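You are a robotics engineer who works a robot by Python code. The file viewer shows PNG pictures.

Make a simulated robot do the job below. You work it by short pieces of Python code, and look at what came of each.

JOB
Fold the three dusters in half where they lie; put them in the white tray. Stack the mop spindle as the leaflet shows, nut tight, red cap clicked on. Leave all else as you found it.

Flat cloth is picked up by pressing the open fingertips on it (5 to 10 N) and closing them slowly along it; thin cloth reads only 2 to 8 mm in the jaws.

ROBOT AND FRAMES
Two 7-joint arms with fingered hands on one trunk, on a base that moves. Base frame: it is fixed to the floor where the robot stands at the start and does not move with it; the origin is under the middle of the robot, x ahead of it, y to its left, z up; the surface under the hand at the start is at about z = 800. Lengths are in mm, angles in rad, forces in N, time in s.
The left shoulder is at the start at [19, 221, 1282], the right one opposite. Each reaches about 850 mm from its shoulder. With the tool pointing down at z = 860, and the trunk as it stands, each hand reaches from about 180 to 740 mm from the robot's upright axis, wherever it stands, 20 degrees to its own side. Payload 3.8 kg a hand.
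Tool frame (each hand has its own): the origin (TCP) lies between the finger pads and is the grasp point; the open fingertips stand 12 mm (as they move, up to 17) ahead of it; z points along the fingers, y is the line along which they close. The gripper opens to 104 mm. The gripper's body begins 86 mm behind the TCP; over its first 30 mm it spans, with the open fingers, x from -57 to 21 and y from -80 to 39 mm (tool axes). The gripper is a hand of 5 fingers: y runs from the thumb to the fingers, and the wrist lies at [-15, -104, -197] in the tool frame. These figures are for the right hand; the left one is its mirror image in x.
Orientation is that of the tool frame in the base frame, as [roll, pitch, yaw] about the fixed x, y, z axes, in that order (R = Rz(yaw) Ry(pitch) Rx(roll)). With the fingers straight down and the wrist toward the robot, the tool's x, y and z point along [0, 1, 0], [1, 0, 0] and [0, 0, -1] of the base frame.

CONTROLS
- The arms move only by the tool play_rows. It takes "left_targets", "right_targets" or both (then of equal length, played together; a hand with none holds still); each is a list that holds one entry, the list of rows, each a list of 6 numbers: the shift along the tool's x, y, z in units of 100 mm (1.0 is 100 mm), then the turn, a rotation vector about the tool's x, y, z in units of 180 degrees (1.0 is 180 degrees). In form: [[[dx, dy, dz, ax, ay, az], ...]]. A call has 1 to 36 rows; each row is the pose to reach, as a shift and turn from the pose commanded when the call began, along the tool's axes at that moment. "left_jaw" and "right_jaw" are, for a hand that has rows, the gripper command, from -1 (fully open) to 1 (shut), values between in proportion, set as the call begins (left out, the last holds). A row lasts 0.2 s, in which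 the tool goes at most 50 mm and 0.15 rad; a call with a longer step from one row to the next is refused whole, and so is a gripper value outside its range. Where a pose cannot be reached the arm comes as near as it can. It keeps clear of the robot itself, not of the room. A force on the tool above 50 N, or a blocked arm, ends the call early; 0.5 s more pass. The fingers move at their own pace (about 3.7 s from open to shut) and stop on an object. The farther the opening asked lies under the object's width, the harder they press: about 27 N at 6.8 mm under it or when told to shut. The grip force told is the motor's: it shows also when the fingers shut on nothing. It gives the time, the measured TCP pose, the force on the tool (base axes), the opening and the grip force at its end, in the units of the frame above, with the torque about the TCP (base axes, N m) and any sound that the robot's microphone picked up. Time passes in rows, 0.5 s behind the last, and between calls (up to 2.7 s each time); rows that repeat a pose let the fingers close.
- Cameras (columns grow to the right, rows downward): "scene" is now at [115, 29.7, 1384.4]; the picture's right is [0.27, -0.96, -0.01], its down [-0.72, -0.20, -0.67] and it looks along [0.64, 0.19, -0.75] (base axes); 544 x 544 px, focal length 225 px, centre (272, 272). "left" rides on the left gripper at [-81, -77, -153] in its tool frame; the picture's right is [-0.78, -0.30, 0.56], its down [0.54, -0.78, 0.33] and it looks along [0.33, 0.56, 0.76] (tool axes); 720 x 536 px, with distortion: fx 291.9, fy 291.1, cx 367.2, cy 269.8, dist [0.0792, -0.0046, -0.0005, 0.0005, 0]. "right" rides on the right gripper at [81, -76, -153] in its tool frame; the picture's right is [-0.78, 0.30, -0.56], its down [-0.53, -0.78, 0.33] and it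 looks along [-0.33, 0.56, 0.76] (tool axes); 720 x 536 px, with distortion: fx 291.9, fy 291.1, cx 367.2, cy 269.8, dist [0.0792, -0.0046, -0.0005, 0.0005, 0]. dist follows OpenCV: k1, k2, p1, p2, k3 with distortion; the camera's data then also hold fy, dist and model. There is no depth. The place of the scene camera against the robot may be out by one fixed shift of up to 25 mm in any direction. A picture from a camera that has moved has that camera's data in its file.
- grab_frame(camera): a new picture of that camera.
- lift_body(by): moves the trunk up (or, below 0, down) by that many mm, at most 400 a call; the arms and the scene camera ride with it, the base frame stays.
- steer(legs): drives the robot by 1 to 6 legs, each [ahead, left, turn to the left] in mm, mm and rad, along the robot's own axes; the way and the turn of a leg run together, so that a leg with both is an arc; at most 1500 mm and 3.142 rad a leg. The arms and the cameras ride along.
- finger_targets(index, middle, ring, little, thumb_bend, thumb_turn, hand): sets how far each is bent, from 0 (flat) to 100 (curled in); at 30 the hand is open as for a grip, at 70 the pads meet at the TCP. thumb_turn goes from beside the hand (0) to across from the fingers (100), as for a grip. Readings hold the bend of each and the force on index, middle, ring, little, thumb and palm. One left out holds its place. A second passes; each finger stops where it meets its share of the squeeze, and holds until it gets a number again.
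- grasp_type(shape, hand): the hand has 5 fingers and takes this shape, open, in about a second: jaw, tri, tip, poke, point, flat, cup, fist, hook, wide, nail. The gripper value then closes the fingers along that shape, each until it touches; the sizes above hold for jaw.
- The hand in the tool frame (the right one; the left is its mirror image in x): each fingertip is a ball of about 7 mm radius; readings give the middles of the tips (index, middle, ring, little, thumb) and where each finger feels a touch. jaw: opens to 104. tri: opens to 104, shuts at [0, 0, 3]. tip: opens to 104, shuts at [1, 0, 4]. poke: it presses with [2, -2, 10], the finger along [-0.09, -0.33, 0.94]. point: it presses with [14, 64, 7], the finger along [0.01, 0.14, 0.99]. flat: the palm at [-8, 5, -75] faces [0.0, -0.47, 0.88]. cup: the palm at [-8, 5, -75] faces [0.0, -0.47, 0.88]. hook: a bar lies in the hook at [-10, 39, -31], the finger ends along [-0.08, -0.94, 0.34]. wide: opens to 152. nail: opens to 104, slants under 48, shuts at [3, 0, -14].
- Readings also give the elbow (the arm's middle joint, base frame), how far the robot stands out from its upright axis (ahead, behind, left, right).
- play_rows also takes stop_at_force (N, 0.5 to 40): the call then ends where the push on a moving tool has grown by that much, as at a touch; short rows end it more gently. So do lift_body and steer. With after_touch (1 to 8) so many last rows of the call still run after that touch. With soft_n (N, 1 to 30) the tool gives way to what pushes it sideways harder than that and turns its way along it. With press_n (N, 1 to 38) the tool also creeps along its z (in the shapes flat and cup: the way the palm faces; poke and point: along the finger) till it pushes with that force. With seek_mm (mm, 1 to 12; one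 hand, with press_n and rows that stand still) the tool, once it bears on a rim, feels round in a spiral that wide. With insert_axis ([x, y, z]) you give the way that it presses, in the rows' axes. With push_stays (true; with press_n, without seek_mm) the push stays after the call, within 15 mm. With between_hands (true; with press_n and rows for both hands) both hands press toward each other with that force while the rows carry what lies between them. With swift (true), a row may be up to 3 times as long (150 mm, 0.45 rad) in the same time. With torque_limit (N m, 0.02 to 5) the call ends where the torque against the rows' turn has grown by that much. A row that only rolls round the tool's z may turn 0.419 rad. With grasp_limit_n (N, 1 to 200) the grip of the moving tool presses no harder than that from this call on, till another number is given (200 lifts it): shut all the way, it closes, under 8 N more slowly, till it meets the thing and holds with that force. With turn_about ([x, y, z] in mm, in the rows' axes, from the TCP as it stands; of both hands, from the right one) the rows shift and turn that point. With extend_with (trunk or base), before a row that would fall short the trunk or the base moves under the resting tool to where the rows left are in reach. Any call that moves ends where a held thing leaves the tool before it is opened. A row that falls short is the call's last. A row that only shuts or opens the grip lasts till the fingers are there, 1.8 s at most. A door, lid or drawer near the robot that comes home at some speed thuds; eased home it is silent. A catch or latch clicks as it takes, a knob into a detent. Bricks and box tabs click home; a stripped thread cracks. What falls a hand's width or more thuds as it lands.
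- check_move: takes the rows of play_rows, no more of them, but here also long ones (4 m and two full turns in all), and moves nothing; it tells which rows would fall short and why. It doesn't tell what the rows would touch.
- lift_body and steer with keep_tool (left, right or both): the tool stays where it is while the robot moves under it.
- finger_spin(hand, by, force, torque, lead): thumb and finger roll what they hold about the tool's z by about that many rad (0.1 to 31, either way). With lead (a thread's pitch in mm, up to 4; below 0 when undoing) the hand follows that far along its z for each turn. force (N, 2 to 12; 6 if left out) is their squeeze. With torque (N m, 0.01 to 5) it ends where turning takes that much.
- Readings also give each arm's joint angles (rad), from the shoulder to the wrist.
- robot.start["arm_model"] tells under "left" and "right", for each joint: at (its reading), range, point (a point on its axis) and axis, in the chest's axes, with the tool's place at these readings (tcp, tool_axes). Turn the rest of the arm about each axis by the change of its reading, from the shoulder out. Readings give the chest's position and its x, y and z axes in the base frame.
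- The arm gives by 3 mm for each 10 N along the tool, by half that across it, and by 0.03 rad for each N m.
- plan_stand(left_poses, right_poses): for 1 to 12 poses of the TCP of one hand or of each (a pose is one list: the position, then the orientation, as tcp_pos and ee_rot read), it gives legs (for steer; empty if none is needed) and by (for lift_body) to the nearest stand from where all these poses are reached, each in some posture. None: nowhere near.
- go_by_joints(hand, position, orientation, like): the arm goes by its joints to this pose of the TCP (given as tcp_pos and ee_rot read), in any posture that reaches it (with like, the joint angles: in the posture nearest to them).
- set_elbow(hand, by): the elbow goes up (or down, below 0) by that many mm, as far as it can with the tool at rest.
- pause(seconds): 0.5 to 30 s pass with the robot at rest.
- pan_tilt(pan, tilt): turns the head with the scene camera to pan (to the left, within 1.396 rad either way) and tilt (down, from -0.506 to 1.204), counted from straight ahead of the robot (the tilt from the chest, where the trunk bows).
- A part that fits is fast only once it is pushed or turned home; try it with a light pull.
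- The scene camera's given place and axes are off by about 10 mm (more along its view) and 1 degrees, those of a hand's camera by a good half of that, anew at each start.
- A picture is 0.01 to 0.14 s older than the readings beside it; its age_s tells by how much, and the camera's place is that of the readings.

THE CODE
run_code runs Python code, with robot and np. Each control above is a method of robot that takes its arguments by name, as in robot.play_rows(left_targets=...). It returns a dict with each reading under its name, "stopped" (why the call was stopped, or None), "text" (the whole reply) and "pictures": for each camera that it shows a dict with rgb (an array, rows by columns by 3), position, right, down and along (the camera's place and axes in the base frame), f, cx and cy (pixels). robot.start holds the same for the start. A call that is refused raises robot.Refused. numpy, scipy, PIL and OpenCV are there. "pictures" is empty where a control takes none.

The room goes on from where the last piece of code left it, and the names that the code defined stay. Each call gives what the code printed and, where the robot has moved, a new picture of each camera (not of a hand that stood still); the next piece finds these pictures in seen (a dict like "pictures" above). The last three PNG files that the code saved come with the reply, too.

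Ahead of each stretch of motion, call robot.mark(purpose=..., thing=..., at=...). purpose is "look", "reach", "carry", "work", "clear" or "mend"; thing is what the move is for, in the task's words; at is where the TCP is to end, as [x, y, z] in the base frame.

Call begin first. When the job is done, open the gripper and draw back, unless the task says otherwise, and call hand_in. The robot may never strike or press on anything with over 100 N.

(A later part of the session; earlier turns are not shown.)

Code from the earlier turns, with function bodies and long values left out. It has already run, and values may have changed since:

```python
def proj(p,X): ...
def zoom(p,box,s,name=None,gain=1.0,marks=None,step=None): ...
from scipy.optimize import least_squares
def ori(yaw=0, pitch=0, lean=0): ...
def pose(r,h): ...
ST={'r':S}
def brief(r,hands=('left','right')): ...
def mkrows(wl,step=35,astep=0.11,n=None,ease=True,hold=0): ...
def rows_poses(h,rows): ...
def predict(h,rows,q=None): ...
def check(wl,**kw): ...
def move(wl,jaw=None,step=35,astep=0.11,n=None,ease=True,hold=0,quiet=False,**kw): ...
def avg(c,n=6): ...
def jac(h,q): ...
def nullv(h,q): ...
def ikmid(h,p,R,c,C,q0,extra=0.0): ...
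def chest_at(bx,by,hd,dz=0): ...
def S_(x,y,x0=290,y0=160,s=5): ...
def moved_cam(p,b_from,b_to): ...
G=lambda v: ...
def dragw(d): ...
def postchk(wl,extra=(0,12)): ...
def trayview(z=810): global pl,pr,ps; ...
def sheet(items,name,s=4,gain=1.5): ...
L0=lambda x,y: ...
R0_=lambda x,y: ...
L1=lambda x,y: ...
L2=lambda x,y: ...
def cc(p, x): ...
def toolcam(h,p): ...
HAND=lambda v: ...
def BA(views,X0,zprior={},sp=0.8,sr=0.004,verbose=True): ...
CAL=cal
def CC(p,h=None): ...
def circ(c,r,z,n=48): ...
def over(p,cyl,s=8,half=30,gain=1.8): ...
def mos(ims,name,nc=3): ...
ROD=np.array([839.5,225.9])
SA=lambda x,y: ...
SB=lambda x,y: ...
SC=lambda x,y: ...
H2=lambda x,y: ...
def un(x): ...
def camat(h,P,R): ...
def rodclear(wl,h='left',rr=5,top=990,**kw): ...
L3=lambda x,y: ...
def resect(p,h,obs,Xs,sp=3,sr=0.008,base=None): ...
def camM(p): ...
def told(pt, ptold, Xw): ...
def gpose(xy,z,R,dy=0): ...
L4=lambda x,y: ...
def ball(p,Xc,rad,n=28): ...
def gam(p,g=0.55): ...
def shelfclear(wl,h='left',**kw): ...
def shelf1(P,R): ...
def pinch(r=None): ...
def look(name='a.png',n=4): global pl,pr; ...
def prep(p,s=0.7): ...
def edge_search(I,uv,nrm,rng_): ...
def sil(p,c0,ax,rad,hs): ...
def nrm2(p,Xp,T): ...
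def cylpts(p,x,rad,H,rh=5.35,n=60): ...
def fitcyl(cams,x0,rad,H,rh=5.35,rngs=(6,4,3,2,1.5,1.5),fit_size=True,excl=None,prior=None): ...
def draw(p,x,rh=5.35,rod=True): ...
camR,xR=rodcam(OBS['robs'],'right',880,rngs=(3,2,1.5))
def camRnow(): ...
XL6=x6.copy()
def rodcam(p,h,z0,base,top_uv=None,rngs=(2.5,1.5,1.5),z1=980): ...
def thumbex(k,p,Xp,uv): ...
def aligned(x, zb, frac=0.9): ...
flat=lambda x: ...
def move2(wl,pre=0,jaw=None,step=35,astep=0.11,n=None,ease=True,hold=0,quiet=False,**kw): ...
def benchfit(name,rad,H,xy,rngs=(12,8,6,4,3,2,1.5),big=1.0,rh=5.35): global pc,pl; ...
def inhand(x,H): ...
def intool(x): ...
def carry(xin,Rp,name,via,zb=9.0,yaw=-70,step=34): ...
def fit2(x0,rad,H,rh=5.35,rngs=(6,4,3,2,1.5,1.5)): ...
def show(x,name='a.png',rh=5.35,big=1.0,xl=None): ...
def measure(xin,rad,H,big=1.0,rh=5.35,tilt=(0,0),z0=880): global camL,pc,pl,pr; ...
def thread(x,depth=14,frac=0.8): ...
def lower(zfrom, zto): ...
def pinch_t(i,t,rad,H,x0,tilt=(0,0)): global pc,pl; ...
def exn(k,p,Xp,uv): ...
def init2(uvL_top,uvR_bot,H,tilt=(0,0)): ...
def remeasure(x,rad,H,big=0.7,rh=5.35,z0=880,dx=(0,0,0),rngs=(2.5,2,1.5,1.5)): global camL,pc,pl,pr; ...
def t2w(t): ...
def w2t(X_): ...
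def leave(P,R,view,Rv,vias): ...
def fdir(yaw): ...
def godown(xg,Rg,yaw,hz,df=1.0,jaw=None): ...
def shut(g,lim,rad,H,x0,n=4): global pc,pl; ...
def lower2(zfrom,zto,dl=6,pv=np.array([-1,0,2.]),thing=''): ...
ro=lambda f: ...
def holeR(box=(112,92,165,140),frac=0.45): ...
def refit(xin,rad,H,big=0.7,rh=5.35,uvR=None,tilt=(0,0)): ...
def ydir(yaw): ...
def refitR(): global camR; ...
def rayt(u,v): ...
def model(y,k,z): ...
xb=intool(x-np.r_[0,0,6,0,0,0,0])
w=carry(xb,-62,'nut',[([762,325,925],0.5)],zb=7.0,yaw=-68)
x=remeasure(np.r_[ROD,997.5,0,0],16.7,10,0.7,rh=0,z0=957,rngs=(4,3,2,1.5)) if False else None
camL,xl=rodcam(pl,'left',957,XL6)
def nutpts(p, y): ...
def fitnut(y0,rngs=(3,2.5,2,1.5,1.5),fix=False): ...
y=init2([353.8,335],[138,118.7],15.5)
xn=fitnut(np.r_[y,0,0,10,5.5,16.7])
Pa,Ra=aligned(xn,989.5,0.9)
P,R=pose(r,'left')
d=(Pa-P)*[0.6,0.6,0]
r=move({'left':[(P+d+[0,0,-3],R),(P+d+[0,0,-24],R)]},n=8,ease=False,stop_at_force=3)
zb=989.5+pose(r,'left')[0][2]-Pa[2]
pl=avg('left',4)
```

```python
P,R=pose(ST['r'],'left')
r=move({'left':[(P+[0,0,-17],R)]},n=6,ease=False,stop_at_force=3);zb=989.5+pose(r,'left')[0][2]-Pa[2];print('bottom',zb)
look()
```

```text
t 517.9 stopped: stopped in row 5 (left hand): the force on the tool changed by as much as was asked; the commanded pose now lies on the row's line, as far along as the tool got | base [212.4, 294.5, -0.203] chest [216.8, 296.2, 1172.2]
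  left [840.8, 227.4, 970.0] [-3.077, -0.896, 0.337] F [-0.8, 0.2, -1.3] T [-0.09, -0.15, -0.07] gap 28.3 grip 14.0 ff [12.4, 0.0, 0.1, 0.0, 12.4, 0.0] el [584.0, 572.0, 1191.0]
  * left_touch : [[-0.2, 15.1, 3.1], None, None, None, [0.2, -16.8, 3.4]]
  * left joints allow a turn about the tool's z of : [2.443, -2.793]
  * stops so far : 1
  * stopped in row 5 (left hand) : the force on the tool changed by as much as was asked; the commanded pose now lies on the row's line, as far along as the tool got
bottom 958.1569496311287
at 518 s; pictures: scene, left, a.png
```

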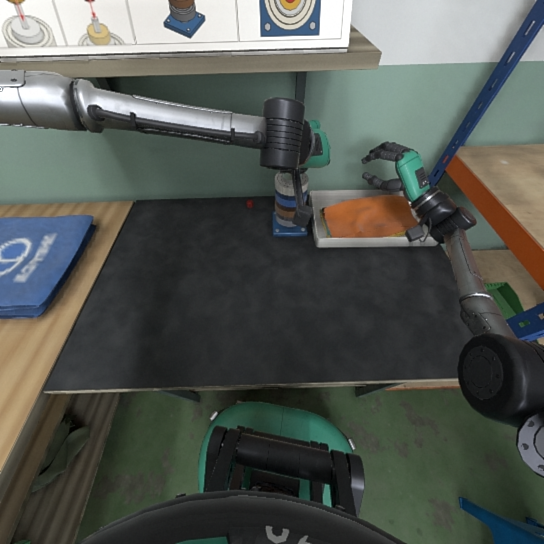

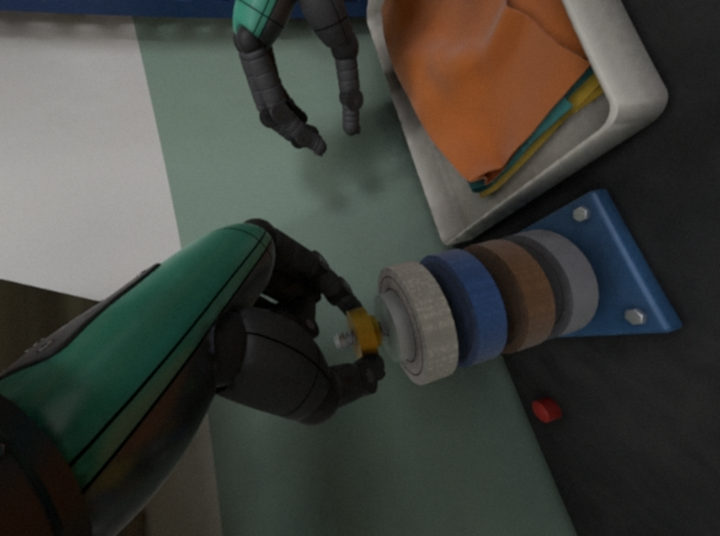

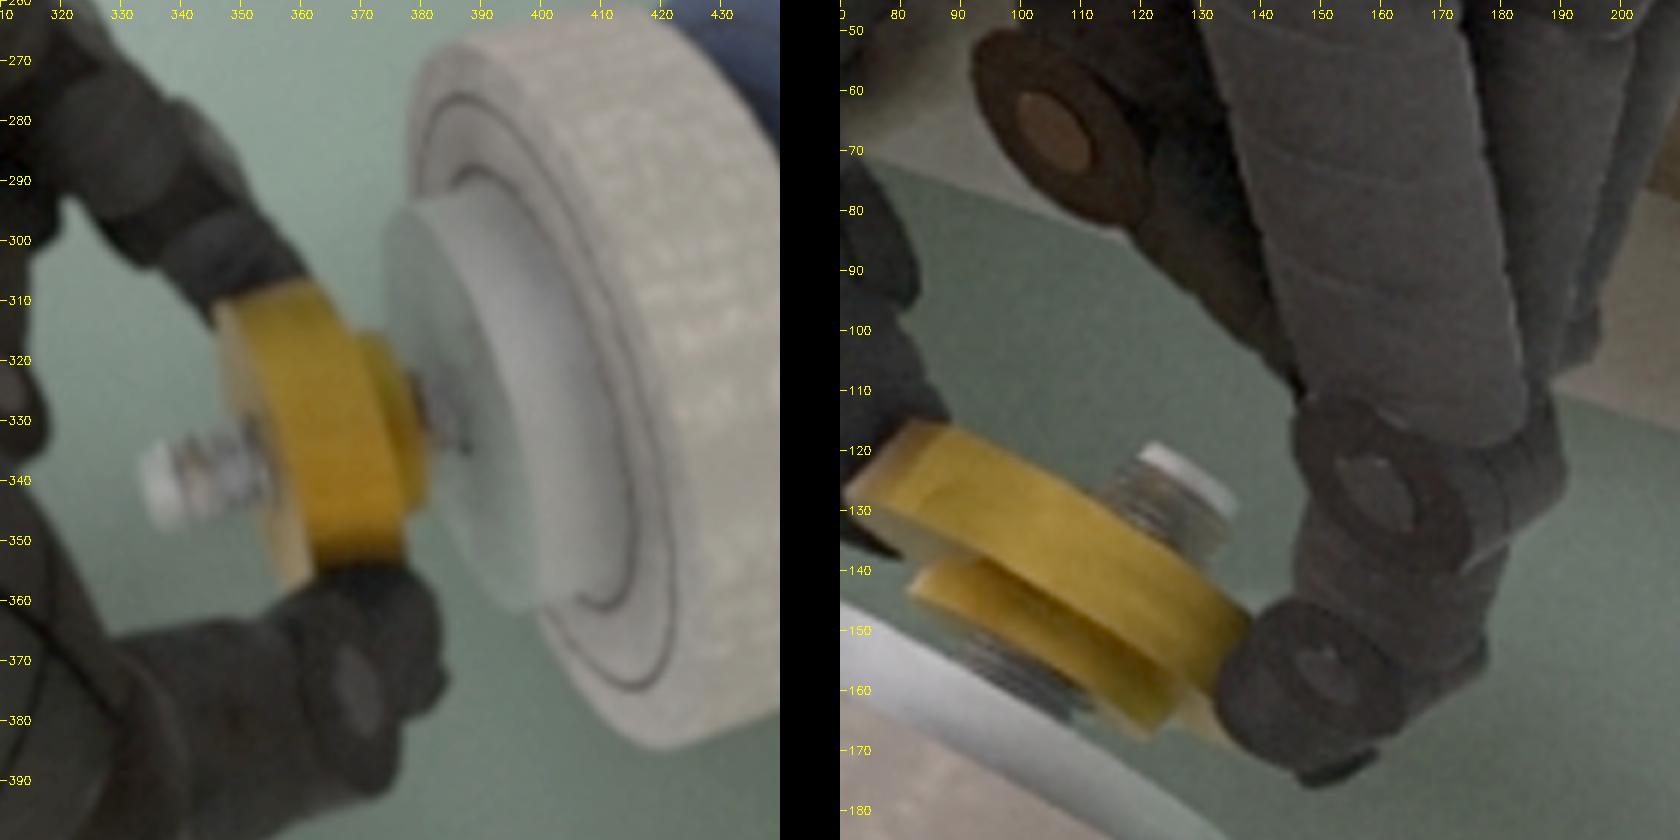

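```python
P,R=pose(ST['r'],'left');MIDT=np.array([0,-0.9,3.2]);NC=P+R@MIDT;print(NC)
def at(c,Rr): return (np.array(c,float)-Rr@MIDT,Rr)
Rs=ori(2,13,0)
w={'left':[at(NC+[0,0,1],ori(-56,3,46)),at(NC+[0,0,2],ori(-36,10,33)),at(NC+[0,0,2],ori(-15,15,15)),at(NC+[0,0,0],Rs)]}
rows=rows_poses('left',mkrows(w,astep=0.12)['left']);print([round(float(shelf1(*q))) for q in rows]);check(w,astep=0.12)
o=predict('left',mkrows(w,astep=0.12)['left']);print([np.round(q[2][3]).tolist() for q in o[::3]]);print(np.round(o[-1][2]))
```

```text
[842.75 229.25 968.04]
[40, 38, 36, 33, 30, 26, 22, 19, 17, 15, 13, 11, 9, 7, 5]
15 rows; every row is in reach
left fingertips at the last pose, as now bent (base frame): [[862.0, 230.0, 972.0], [827.0, 237.0, 1028.0], [823.0, 254.0, 1034.0], [821.0, 266.0, 1038.0], [822.0, 228.0, 964.0]]
  left maxerr 0.0 q [ 1.59  0.46 -1.52  1.59  0.62 -1.41  1.43] elbow [ 589.  550. 1141.] post 439
[[586.0, 568.0, 1188.0], [589.0, 554.0, 1180.0], [591.0, 543.0, 1170.0], [591.0, 545.0, 1158.0], [589.0, 549.0, 1147.0]]
[[ 286.  437. 1168.]
 [ 300.  505. 1168.]
 [ 384.  527. 1160.]
 [ 589.  550. 1141.]
 [ 643.  456. 1139.]
 [ 696.  239. 1140.]
 [ 739.  241. 1105.]]
at 518 s; pictures: scene
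```

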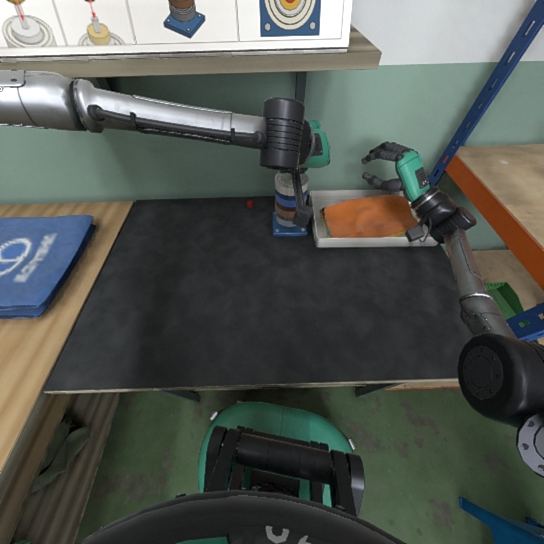

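```python
Rs=ori(2,15,0)
w={'left':[at(NC+[0,0,1],ori(-56,3,46)),at(NC+[0,0,2],ori(-36,10,33)),at(NC+[0,0,2],ori(-15,16,15)),at(NC+[-0.5,0,0],Rs)]}
robot.mark(purpose="reach",thing="nut",at=[float(v) for v in w['left'][-1][0]])
r=move2(w,pre=4,jaw=50,astep=0.12);print(r['left_fingertips'],shelf1(*pose(r,'left')))
pl=avg('left',4);pr=avg('right',4);pc=cc(pl,CAL['left'])
mos([zoom(gam(pl,0.6),(300,250,460,410),5,None,1.3),zoom(gam(pr,0.7),(30,60,190,220),5,None,1.1)],'a.png',2)
ps=avg('scene',3);zoom(gam(ps,0.6),(200,20,400,220),4,'b.png',1.1)
```

```text
t 523.2 stopped: None | base [212.4, 294.5, -0.203] chest [216.8, 296.2, 1172.4]
  left [841.7, 229.8, 970.9] [2.883, -0.004, 1.603] F [-0.5, 0.6, -0.4] T [-0.05, -0.1, -0.07] gap 49.8 grip 0.1 ff [0.1, 0.0, 0.0, 0.1, 0.1, 0.1] el [587.1, 552.2, 1137.0]
  * left joints allow a turn about the tool's z of : [2.443, -1.571]
  * stops so far : 1
[[0.3, 31.7, 4.0], [7.5, -4.5, -47.1], [24.9, -7.6, -55.6], [35.3, -8.9, -62.3], [0.0, -32.9, 2.1]] 12.538312927940659
at 523 s; pictures: scene, left, a.png, b.png
```

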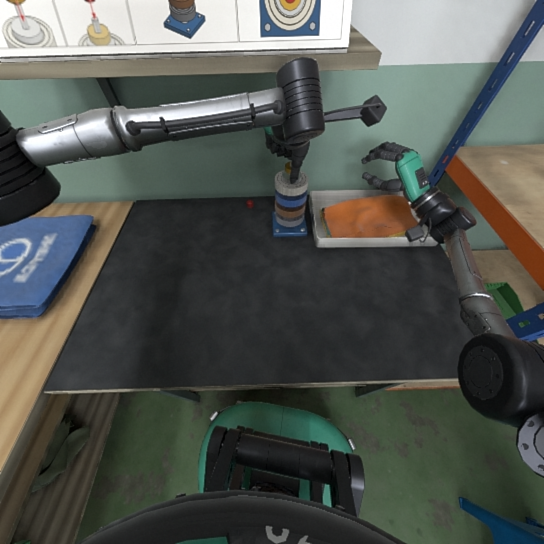

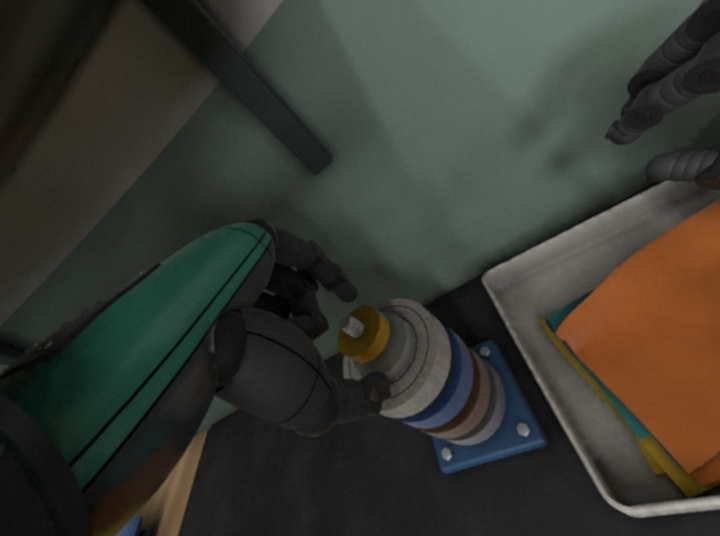

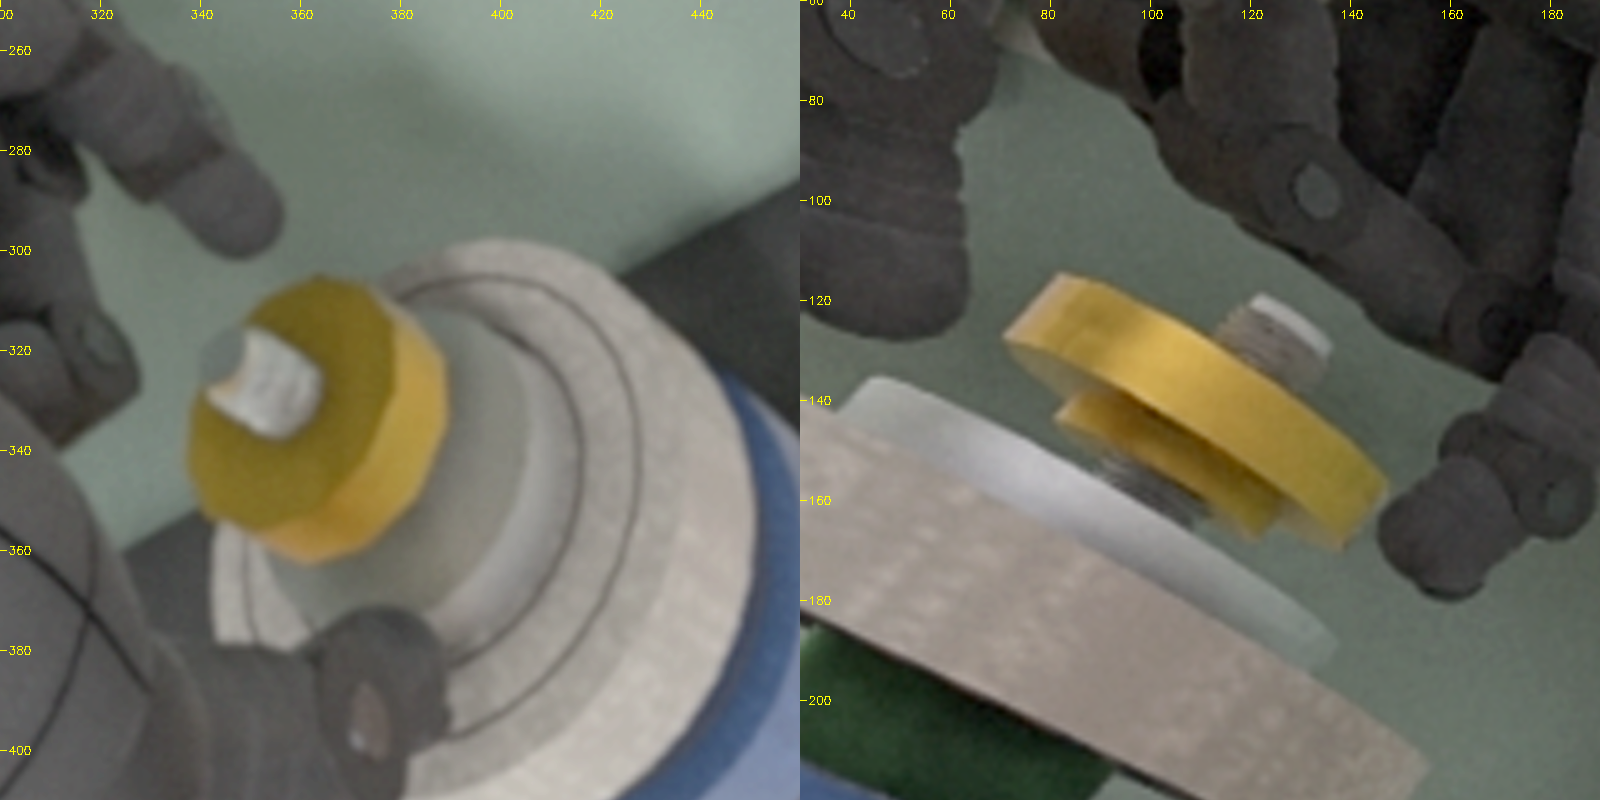

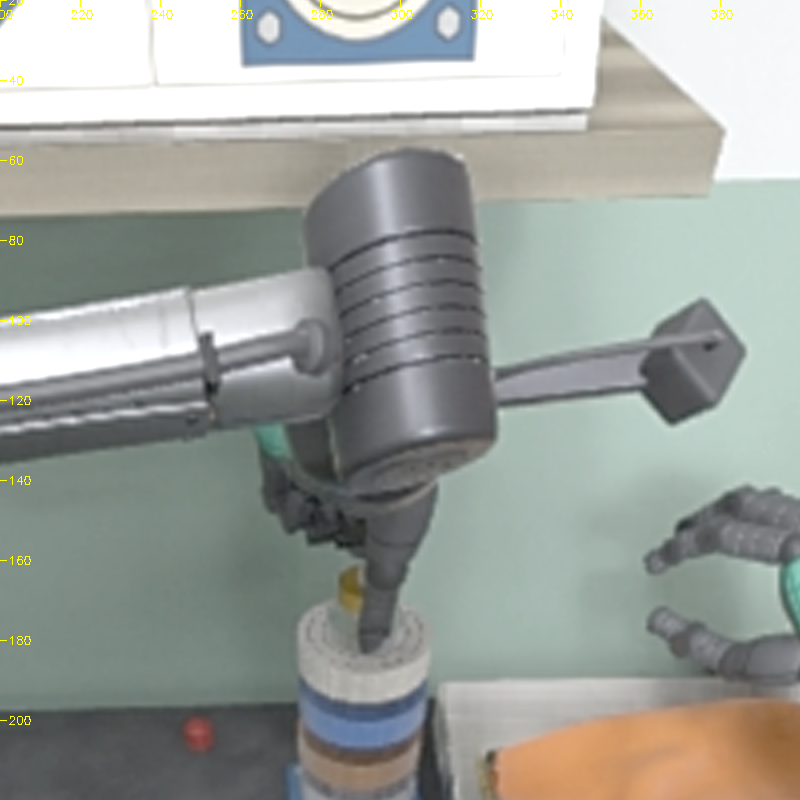

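```python
P,R=pose(ST['r'],'left');camR=cc(pr,CAL['right']);camR=rodcam(pr,'right',976,np.zeros(6),rngs=(2,1.5),z1=983)[0] if False else camR
print('rod top px raw',proj(camR,np.r_[ROD,985]))
def nutL(z0,name='a.png'):
    global pl,pc
    x=fitcyl([pc],np.r_[z0,0,0],16.75,10,0,rngs=(6,4,3,2,1.5),fit_size=False,prior=lambda x:x[3:5]/0.05,excl=thumbex)
    m=proj(pc,x[:3]+[0,0,5])[0];im=zoom(gam(pl,0.6),(m[0]-50,m[1]-50,m[0]+50,m[1]+50),8,None,1.3,marks=draw(pc,x,0,rod=False));return x,im
xl,im1=nutL(NC+[0,0,-5]);print(xl.round(2),'in tool',(R.T@(xl[:3]+[0,0,5]-P)).round(1))
def nutR(z):
    I=prep(camR);y=np.array([ROD[0],ROD[1],z,0,0,9.9,4.8,16.75]);dd=np.zeros(3)
    ex=np.array([0.85,-0.53,0])
    mk=lambda dd: y+np.r_[ex*dd[0]+[0,0,dd[1]],ex[:2]*dd[2],0,0,0]
    for rg in (4,3,2,1.5):
        Xp,T,V=nutpts(camR,mk(dd));uv,n=nrm2(camR,Xp,T);d,g=edge_search(I,uv,n,rg);tg=uv+d[:,None]*n;w_=np.minimum(g/0.8,1)*V
        dd=least_squares(lambda dd: np.r_[w_*((proj(camR,nutpts(camR,mk(dd))[0])-tg)*n).sum(1),dd[2]/0.1],dd,loss='cauchy',f_scale=0.4*rg).x
    Xp,T,V=nutpts(camR,mk(dd));return mk(dd),dd,proj(camR,Xp[V])
yn,dd,mk=nutR(958);print('right cam: side %.2f bottom %.2f tilt %.3f'%(dd[0],yn[2],dd[2]))
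off=xl[:3]-(np.r_[ROD,yn[2]+4.8]);print('told-true',off.round(1))
tips=np.array([P+R@np.array(t) for t in ST['r']['left_fingertips']])[[0,4]]-off;print(tips.round(1))
mos([im1,zoom(gam(pr,0.7),(30,70,190,210),5.5,None,1.2,marks=np.vstack([mk,proj(camR,tips)]))],'a.png',2)
```

```text
rod top px raw [[128.9  125.13]]
[842.79 228.13 962.28  -0.     0.01  16.75  10.  ] in tool [-1.7  0.1  3.8]
right cam: side -0.56 bottom 958.17 tilt -0.006
told-true [ 3.3  2.2 -0.7]
[[870.1 228.9 975.8]
 [807.2 226.6 961.1]]
at 523 s; pictures: a.png
```

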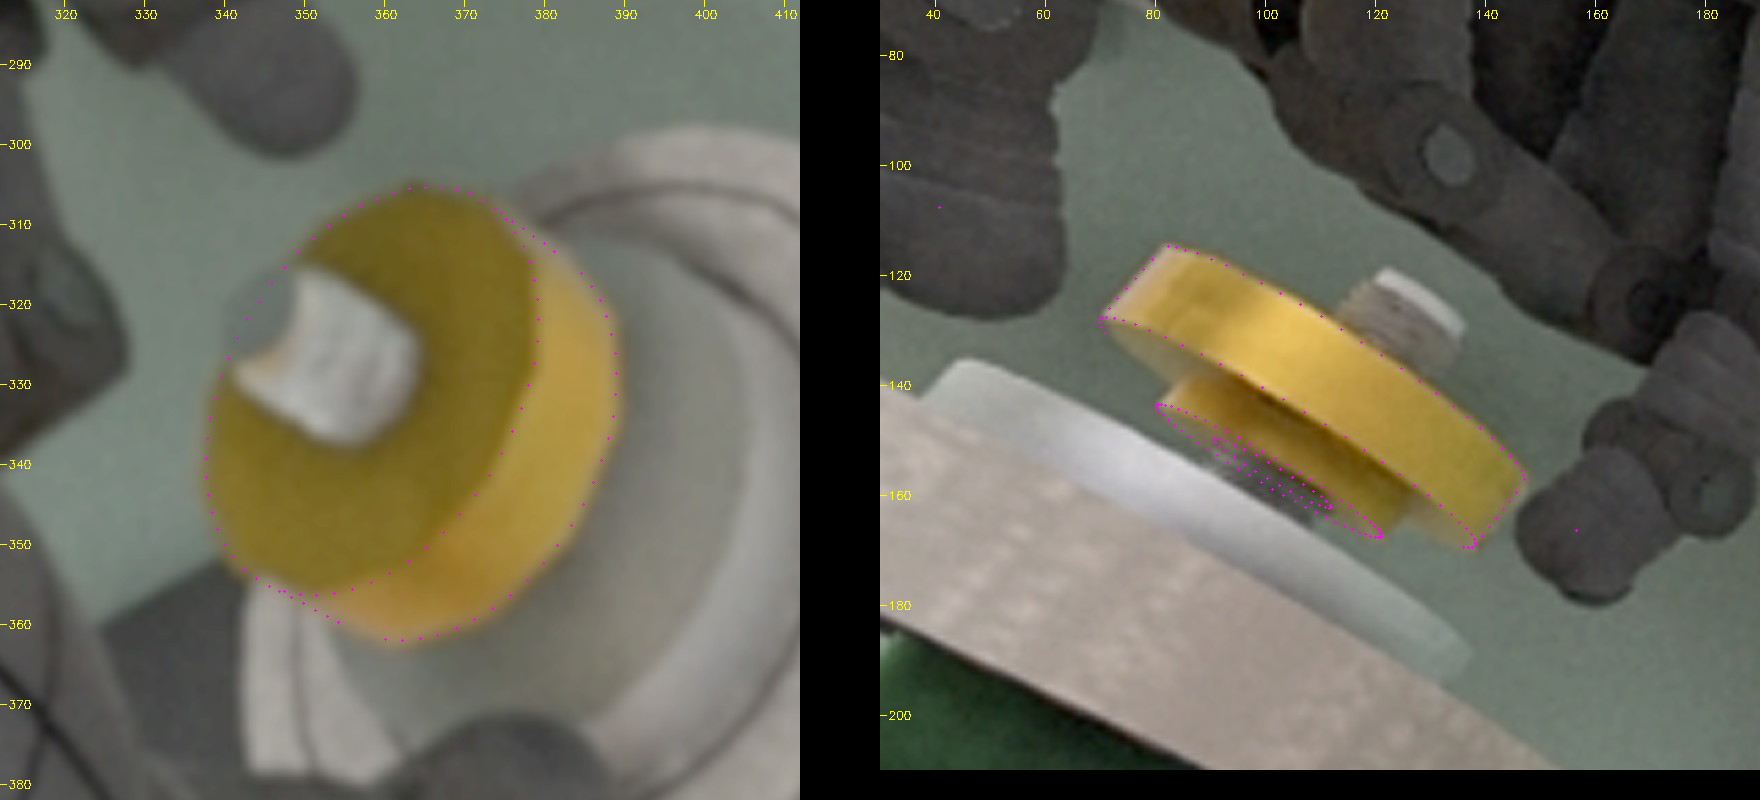

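```python
robot.mark(purpose="work",thing="nut",at=[float(v) for v in P+[0,0,-6]])
r=robot.finger_spin(hand='left',by=6.28,lead=1.5,force=6);brief(r,('left',));print(r['left_fingertips']);print(r['text'][:400])
def nutnow(z):
    global pl,pr,pc,camR
    pl=avg('left',4);pr=avg('right',4);pc=cc(pl,CAL['left']);camR=cc(pr,CAL['right']);P,R=pose(ST['r'],'left')
    yn,dd,mk=nutR(z);print('right cam: side %.2f bottom %.2f tilt %.3f'%(dd[0],yn[2],dd[2]))
    xl,im1=nutL(np.r_[842.8,228.1,yn[2]+4.1]);print(xl.round(2),'in tool',(R.T@(xl[:3]+[0,0,5]-P)).round(1))
    mos([im1,zoom(gam(pr,0.7),(30,70,190,210),5.5,None,1.2,marks=mk)],'a.png',2);return yn[2]
zn=nutnow(957)
```

```text
t 548.3 stopped: None | base [212.4, 294.5, -0.203] chest [216.8, 296.1, 1172.4]
  left [842.3, 229.4, 969.7] [2.884, -0.005, 1.602] F [0.2, 0.0, -0.4] T [0.01, -0.02, -0.02] gap 38.4 grip 0.0 ff [0.1, 0.1, 0.0, 0.1, 0.0, 0.1] el [588.0, 552.1, 1135.9]
  * left_mean force : [-0.72, 1.06, -0.42]
  * right_mean force : [-1.71, 0.39, 1.81]
  * stops so far : 1
  * fingers rolled : 6.266
  * strokes : 11
[[-0.3, 26.4, 3.7], [9.1, -3.1, -51.4], [25.0, -6.2, -59.1], [36.9, -6.6, -65.0], [1.5, -28.2, 2.4]]
time: 548.3
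left_tcp_pos: [842.3, 229.4, 969.7]
left_ee_rot: [2.884, -0.005, 1.602]
left_wrist_force: [0.2, 0.0, -0.4]
left_mean force: [-0.72, 1.06, -0.42]
left_ft_torque: [0.01, -0.02, -0.02]
left_finger_gap: 38.4
left_finger_force: 0.0
left_shape: tip
left_bend: [55.0, 95.0, 97.0, 98.0, 55.0, 100.0]
left_finger forces: [0.1, 0.1, 0.0, 0.1, 0.0, 0.1]
left_fingertips: [[-0.3, 26.4, 3.7], [9.1, -3
right cam: side 0.12 bottom 956.14 tilt 0.013
[842.57 227.78 960.67   0.01   0.01  16.75  10.  ] in tool [-1.6 -0.8  3.9]
at 548 s; pictures: scene, left, a.png
```

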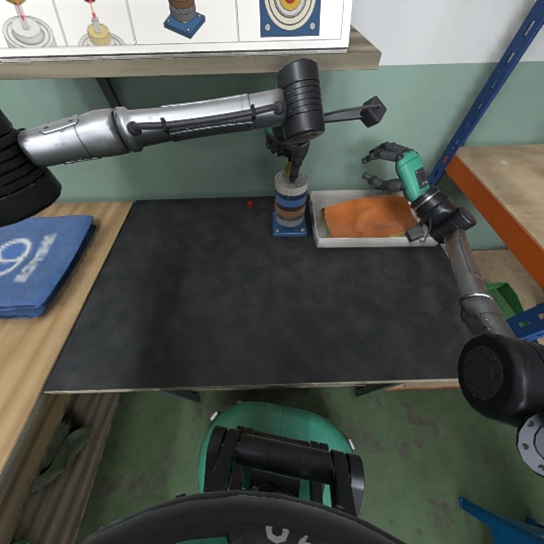

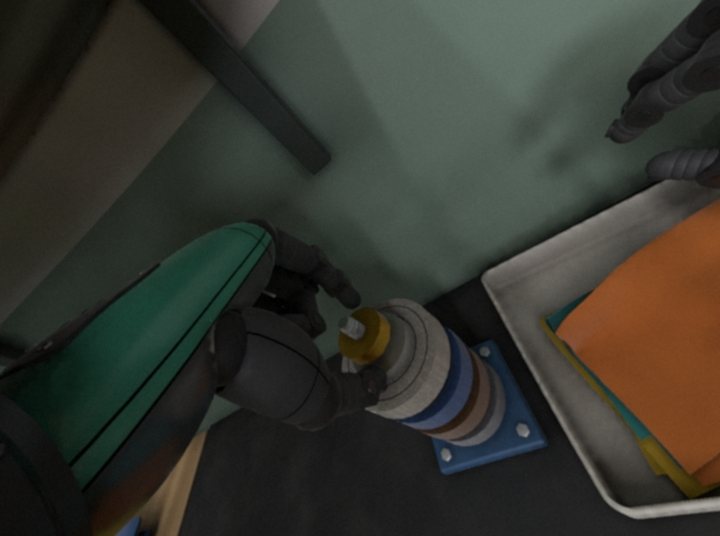

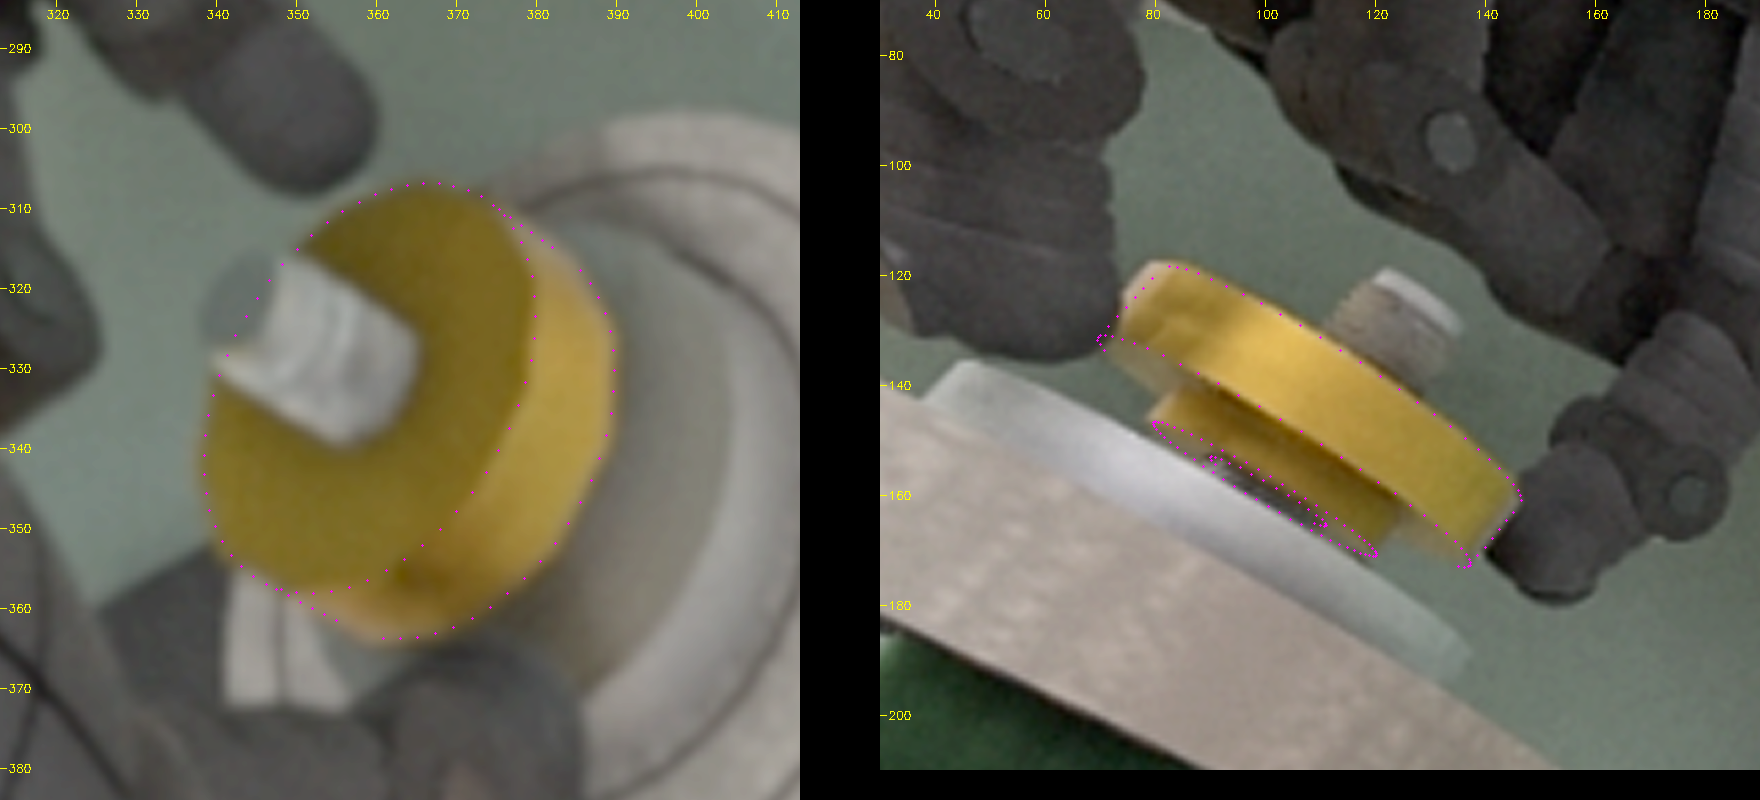

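```python
r=robot.finger_spin(hand='left',by=11,lead=1.4,force=6,torque=0.08);brief(r,('left',));print(r['left_fingertips'])
zn=nutnow(953.5)
```

```text
t 586.9 stopped: None | base [212.4, 294.4, -0.203] chest [216.7, 296.1, 1172.4]
  left [842.8, 229.6, 967.0] [2.884, -0.005, 1.602] F [-0.5, 0.3, 0.0] T [-0.01, -0.01, -0.04] gap 39.3 grip 0.1 ff [0.0, 0.1, 0.0, 0.0, 0.4, 0.0] el [587.0, 552.0, 1134.9]
  * left_mean force : [-0.17, 0.49, -0.26]
  * left_touch : [None, None, None, None, [0.0, -24.8, 8.5]]
  * right_mean force : [-1.75, 0.3, 1.75]
  * stops so far : 1
  * fingers rolled : 10.978
  * strokes : 18
[[-1.2, 25.7, 4.0], [9.1, -2.6, -48.0], [24.3, -5.8, -56.2], [35.9, -8.3, -63.7], [0.6, -29.0, 2.4]]
right cam: side -0.24 bottom 953.09 tilt 0.009
[842.39 227.9  957.47   0.01   0.02  16.75  10.  ] in tool [-1.7 -1.6  4.3]
at 587 s; pictures: scene, a.png
```

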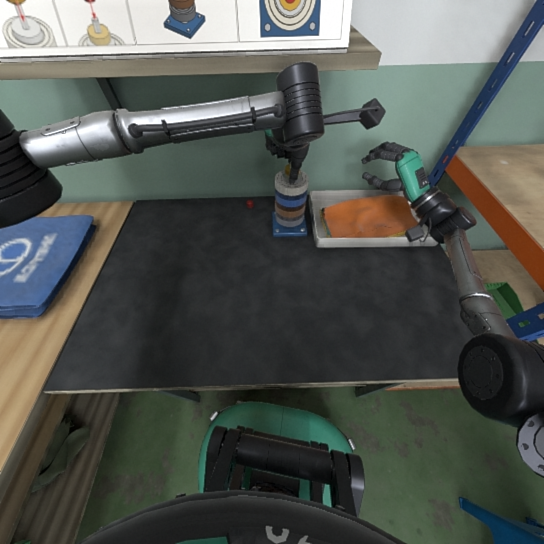

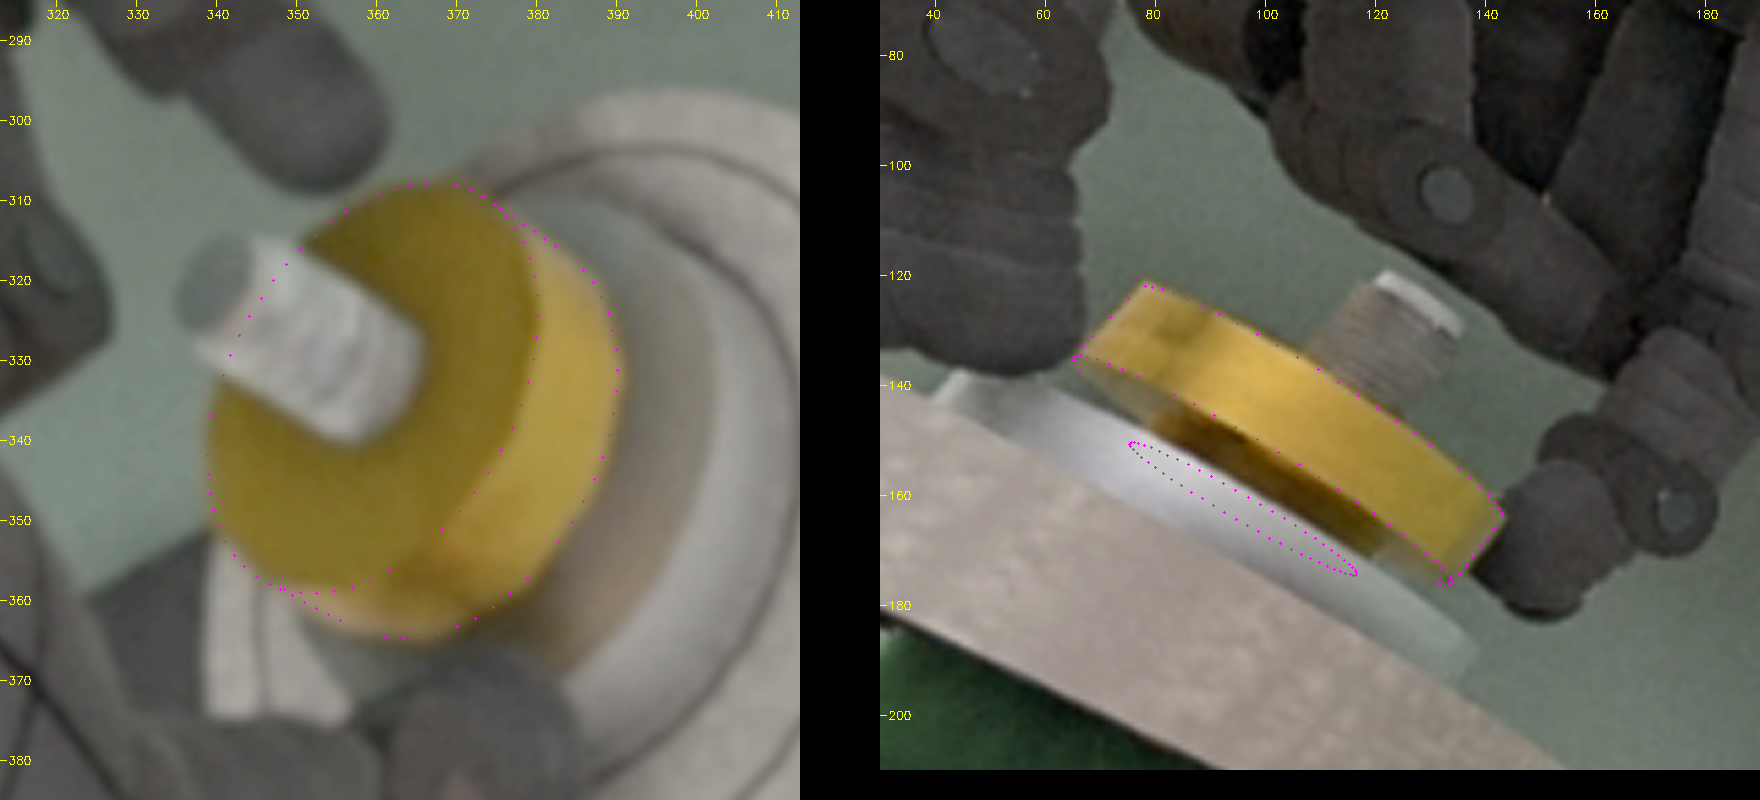

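```python
P,R=pose(ST['r'],'left');R2=ori(2,13,0);ti=np.array([0,20,4.]);P2=P+R@ti-R2@ti+[-0.8,-0.5,0];print(P2,shelf1(P2,R2))
r=move({'left':[(P2,R2)]},n=1,ease=False,quiet=True)
r=robot.finger_spin(hand='left',by=9,lead=0.6,force=7,torque=0.15);brief(r,('left',));print(r['left_fingertips'])
zn=nutnow(952)
```

```text
[841.97 229.02 967.63] 6.878243890930456
t 633.8 stopped: the twist at the wrist rose to the torque asked for | base [212.4, 294.5, -0.203] chest [216.8, 296.0, 1172.4]
  left [839.4, 227.5, 971.5] [2.889, 0.003, 1.612] F [0.0, 0.2, -0.5] T [-0.02, -0.03, -0.04] gap 52.3 grip 0.0 ff [0.0, 0.0, 0.1, 0.0, 0.1, 0.0] el [587.2, 551.0, 1132.0]
  * stops so far : 1
  * fingers rolled : 8.849
  * strokes : 17
[[0.2, 32.2, 4.4], [8.7, -4.4, -47.5], [25.8, -7.4, -54.8], [35.7, -8.4, -62.3], [0.0, -33.5, 2.8]]
right cam: side -0.59 bottom 951.95 tilt -0.002
[842.63 227.96 956.35   0.01   0.01  16.75  10.  ] in tool [ 0.4  0.6 10.6]
at 634 s; pictures: scene, left, a.png
```

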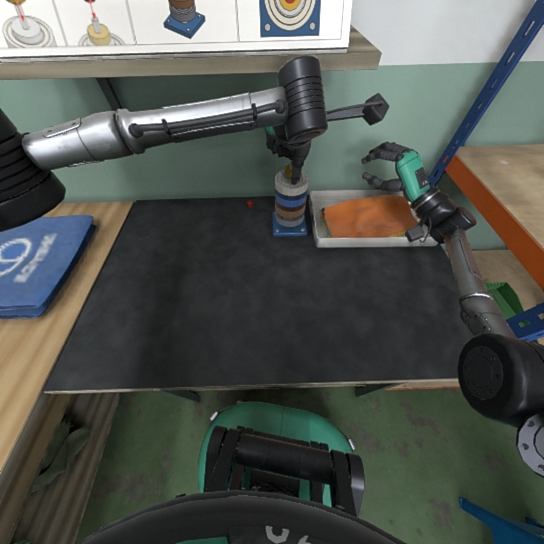

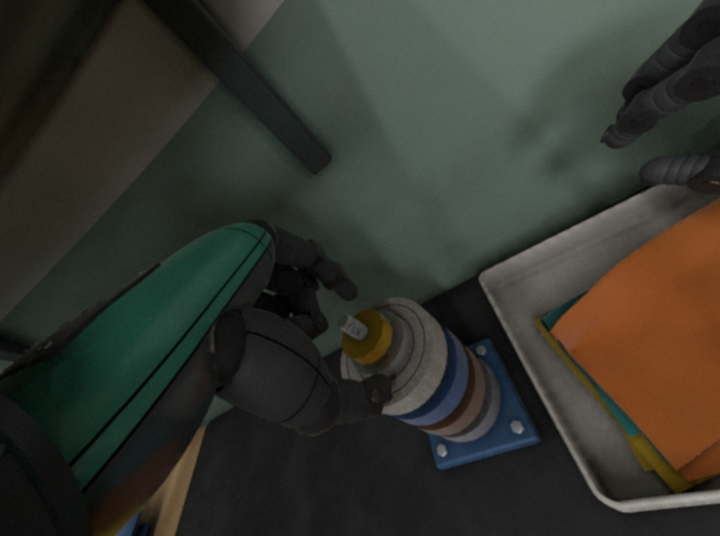

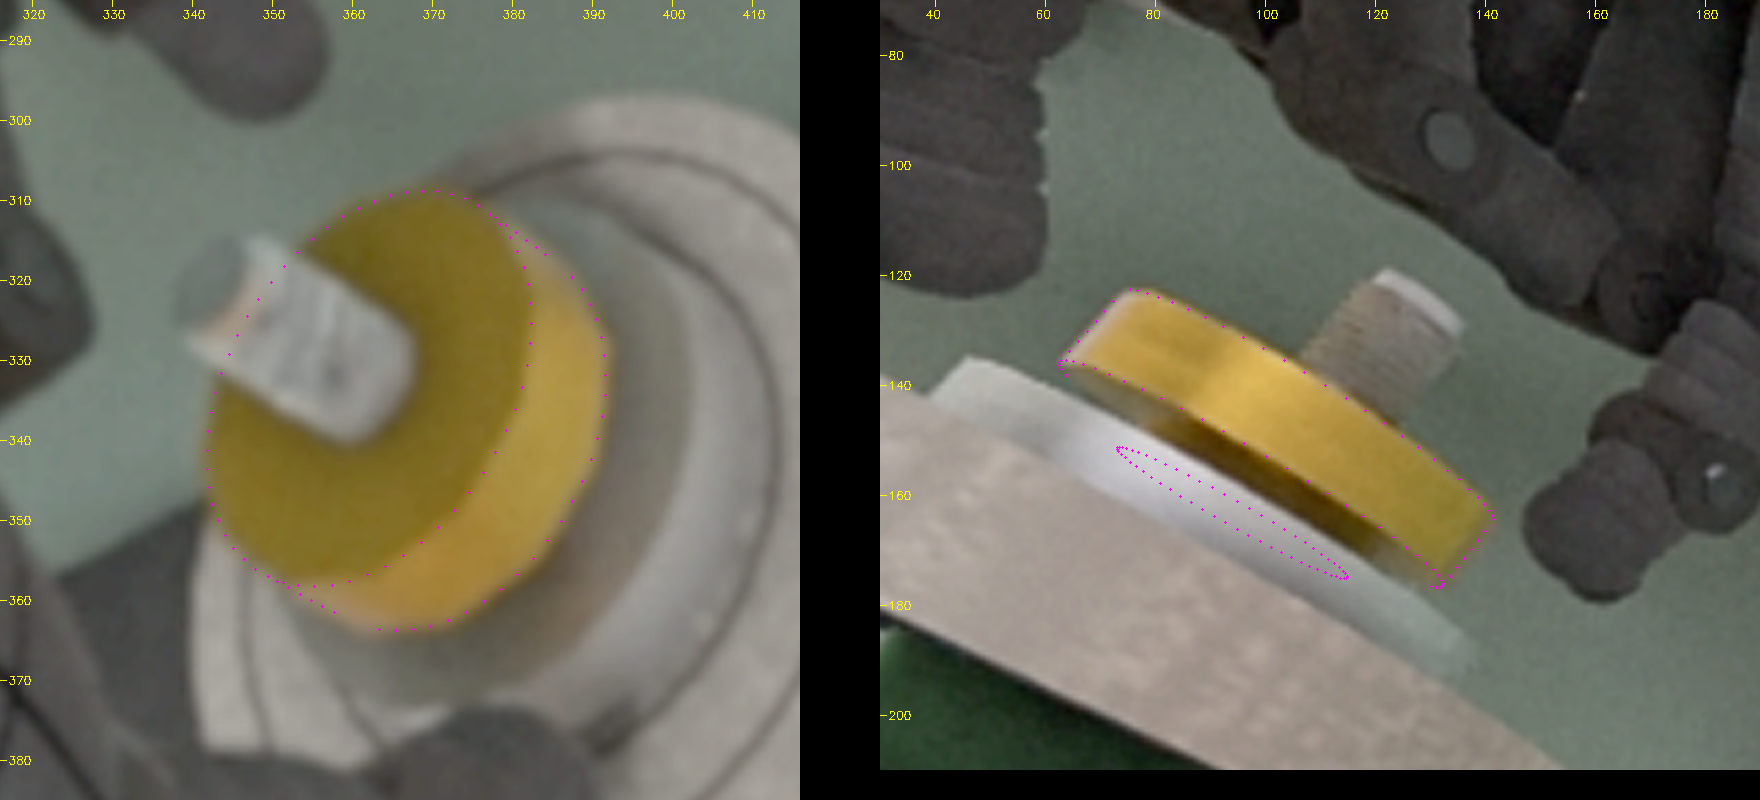

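```python
P,R=pose(ST['r'],'left');NC=np.array([842.7,228.8,962.3])
w={'left':[at(NC+[0,0,4],ori(-8,14,12)),at(NC+[0,0,2.5],ori(-20,7,32)),at(NC,ori(-30,0,48))]}
rows=rows_poses('left',mkrows(w,astep=0.12)['left']);print([round(float(shelf1(*q))) for q in rows]);check(w,astep=0.12)
print([(yw,round(float(shelf1(*at(NC,ori(yw,0,48)))))) for yw in range(-30,-111,-10)])
o=predict('left',mkrows(w,astep=0.12)['left']);print(np.round(o[-1][2]))
```

```text
[13, 12, 11, 11, 10, 9, 11, 15, 20, 25, 30]
11 rows; every row is in reach
left fingertips at the last pose, as now bent (base frame): [[872.0, 212.0, 962.0], [824.0, 203.0, 1003.0], [824.0, 209.0, 1020.0], [824.0, 211.0, 1033.0], [814.0, 245.0, 963.0]]
  left maxerr 0.0 q [ 1.7   0.19 -1.76  1.36  0.62 -1.52  0.68] elbow [ 592.  471. 1166.] post 377
[(-30, 30), (-40, 38), (-50, 41), (-60, 41), (-70, 36), (-80, 26), (-90, 14), (-100, 1), (-110, -5)]
[[ 286.  437. 1168.]
 [ 300.  505. 1168.]
 [ 388.  503. 1169.]
 [ 592.  471. 1166.]
 [ 641.  375. 1148.]
 [ 684.  160. 1108.]
 [ 729.  172. 1078.]]
at 634 s; pictures: scene
```

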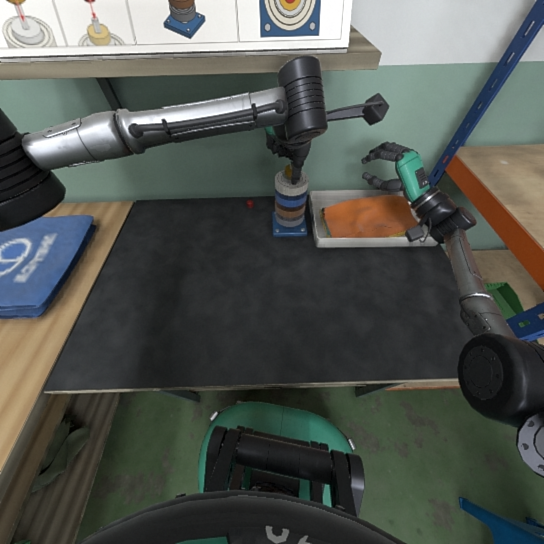

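```python
robot.mark(purpose="reach",thing="nut",at=[float(v) for v in w['left'][-1][0]])
r=move(w,astep=0.12);P,R=pose(r,'left')
pl=avg('left',4);pr=avg('right',4);pc=cc(pl,CAL['left']);camR=cc(pr,CAL['right'])
xl,im1=nutL(NC+[0,0,-6]);print(xl.round(2));inhand(xl,10)
tips=np.array([P+R@np.array(t) for t in r['left_fingertips']])[[0,4]]-(xl[:3]+[0,0,1.4]-np.r_[ROD,956.8])
mos([im1,zoom(gam(pr,0.7),(30,70,190,210),5.5,None,1.2,marks=proj(camR,tips))],'a.png',2)
```

```text
t 636.3 stopped: None | base [212.4, 294.5, -0.203] chest [216.5, 296.5, 1173.1]
  left [841.9, 226.6, 965.2] [3.137, -0.836, 1.049] F [-0.8, 0.2, -0.5] T [0.02, -0.1, -0.07] gap 52.3 grip 0.1 ff [0.0, 0.1, 0.0, 0.0, 0.1, 0.1] el [591.0, 473.1, 1164.2]
  * left joints allow a turn about the tool's z of : [1.396, -1.396]
  * stops so far : 1
[846.54 231.49 955.77   0.06   0.05  16.75  10.  ]
part centre (f,y,up) from TCP [ 6.6  1.6 -4.4] tilt f,y [0.07 0.03]
at 636 s; pictures: scene, left, a.png
```

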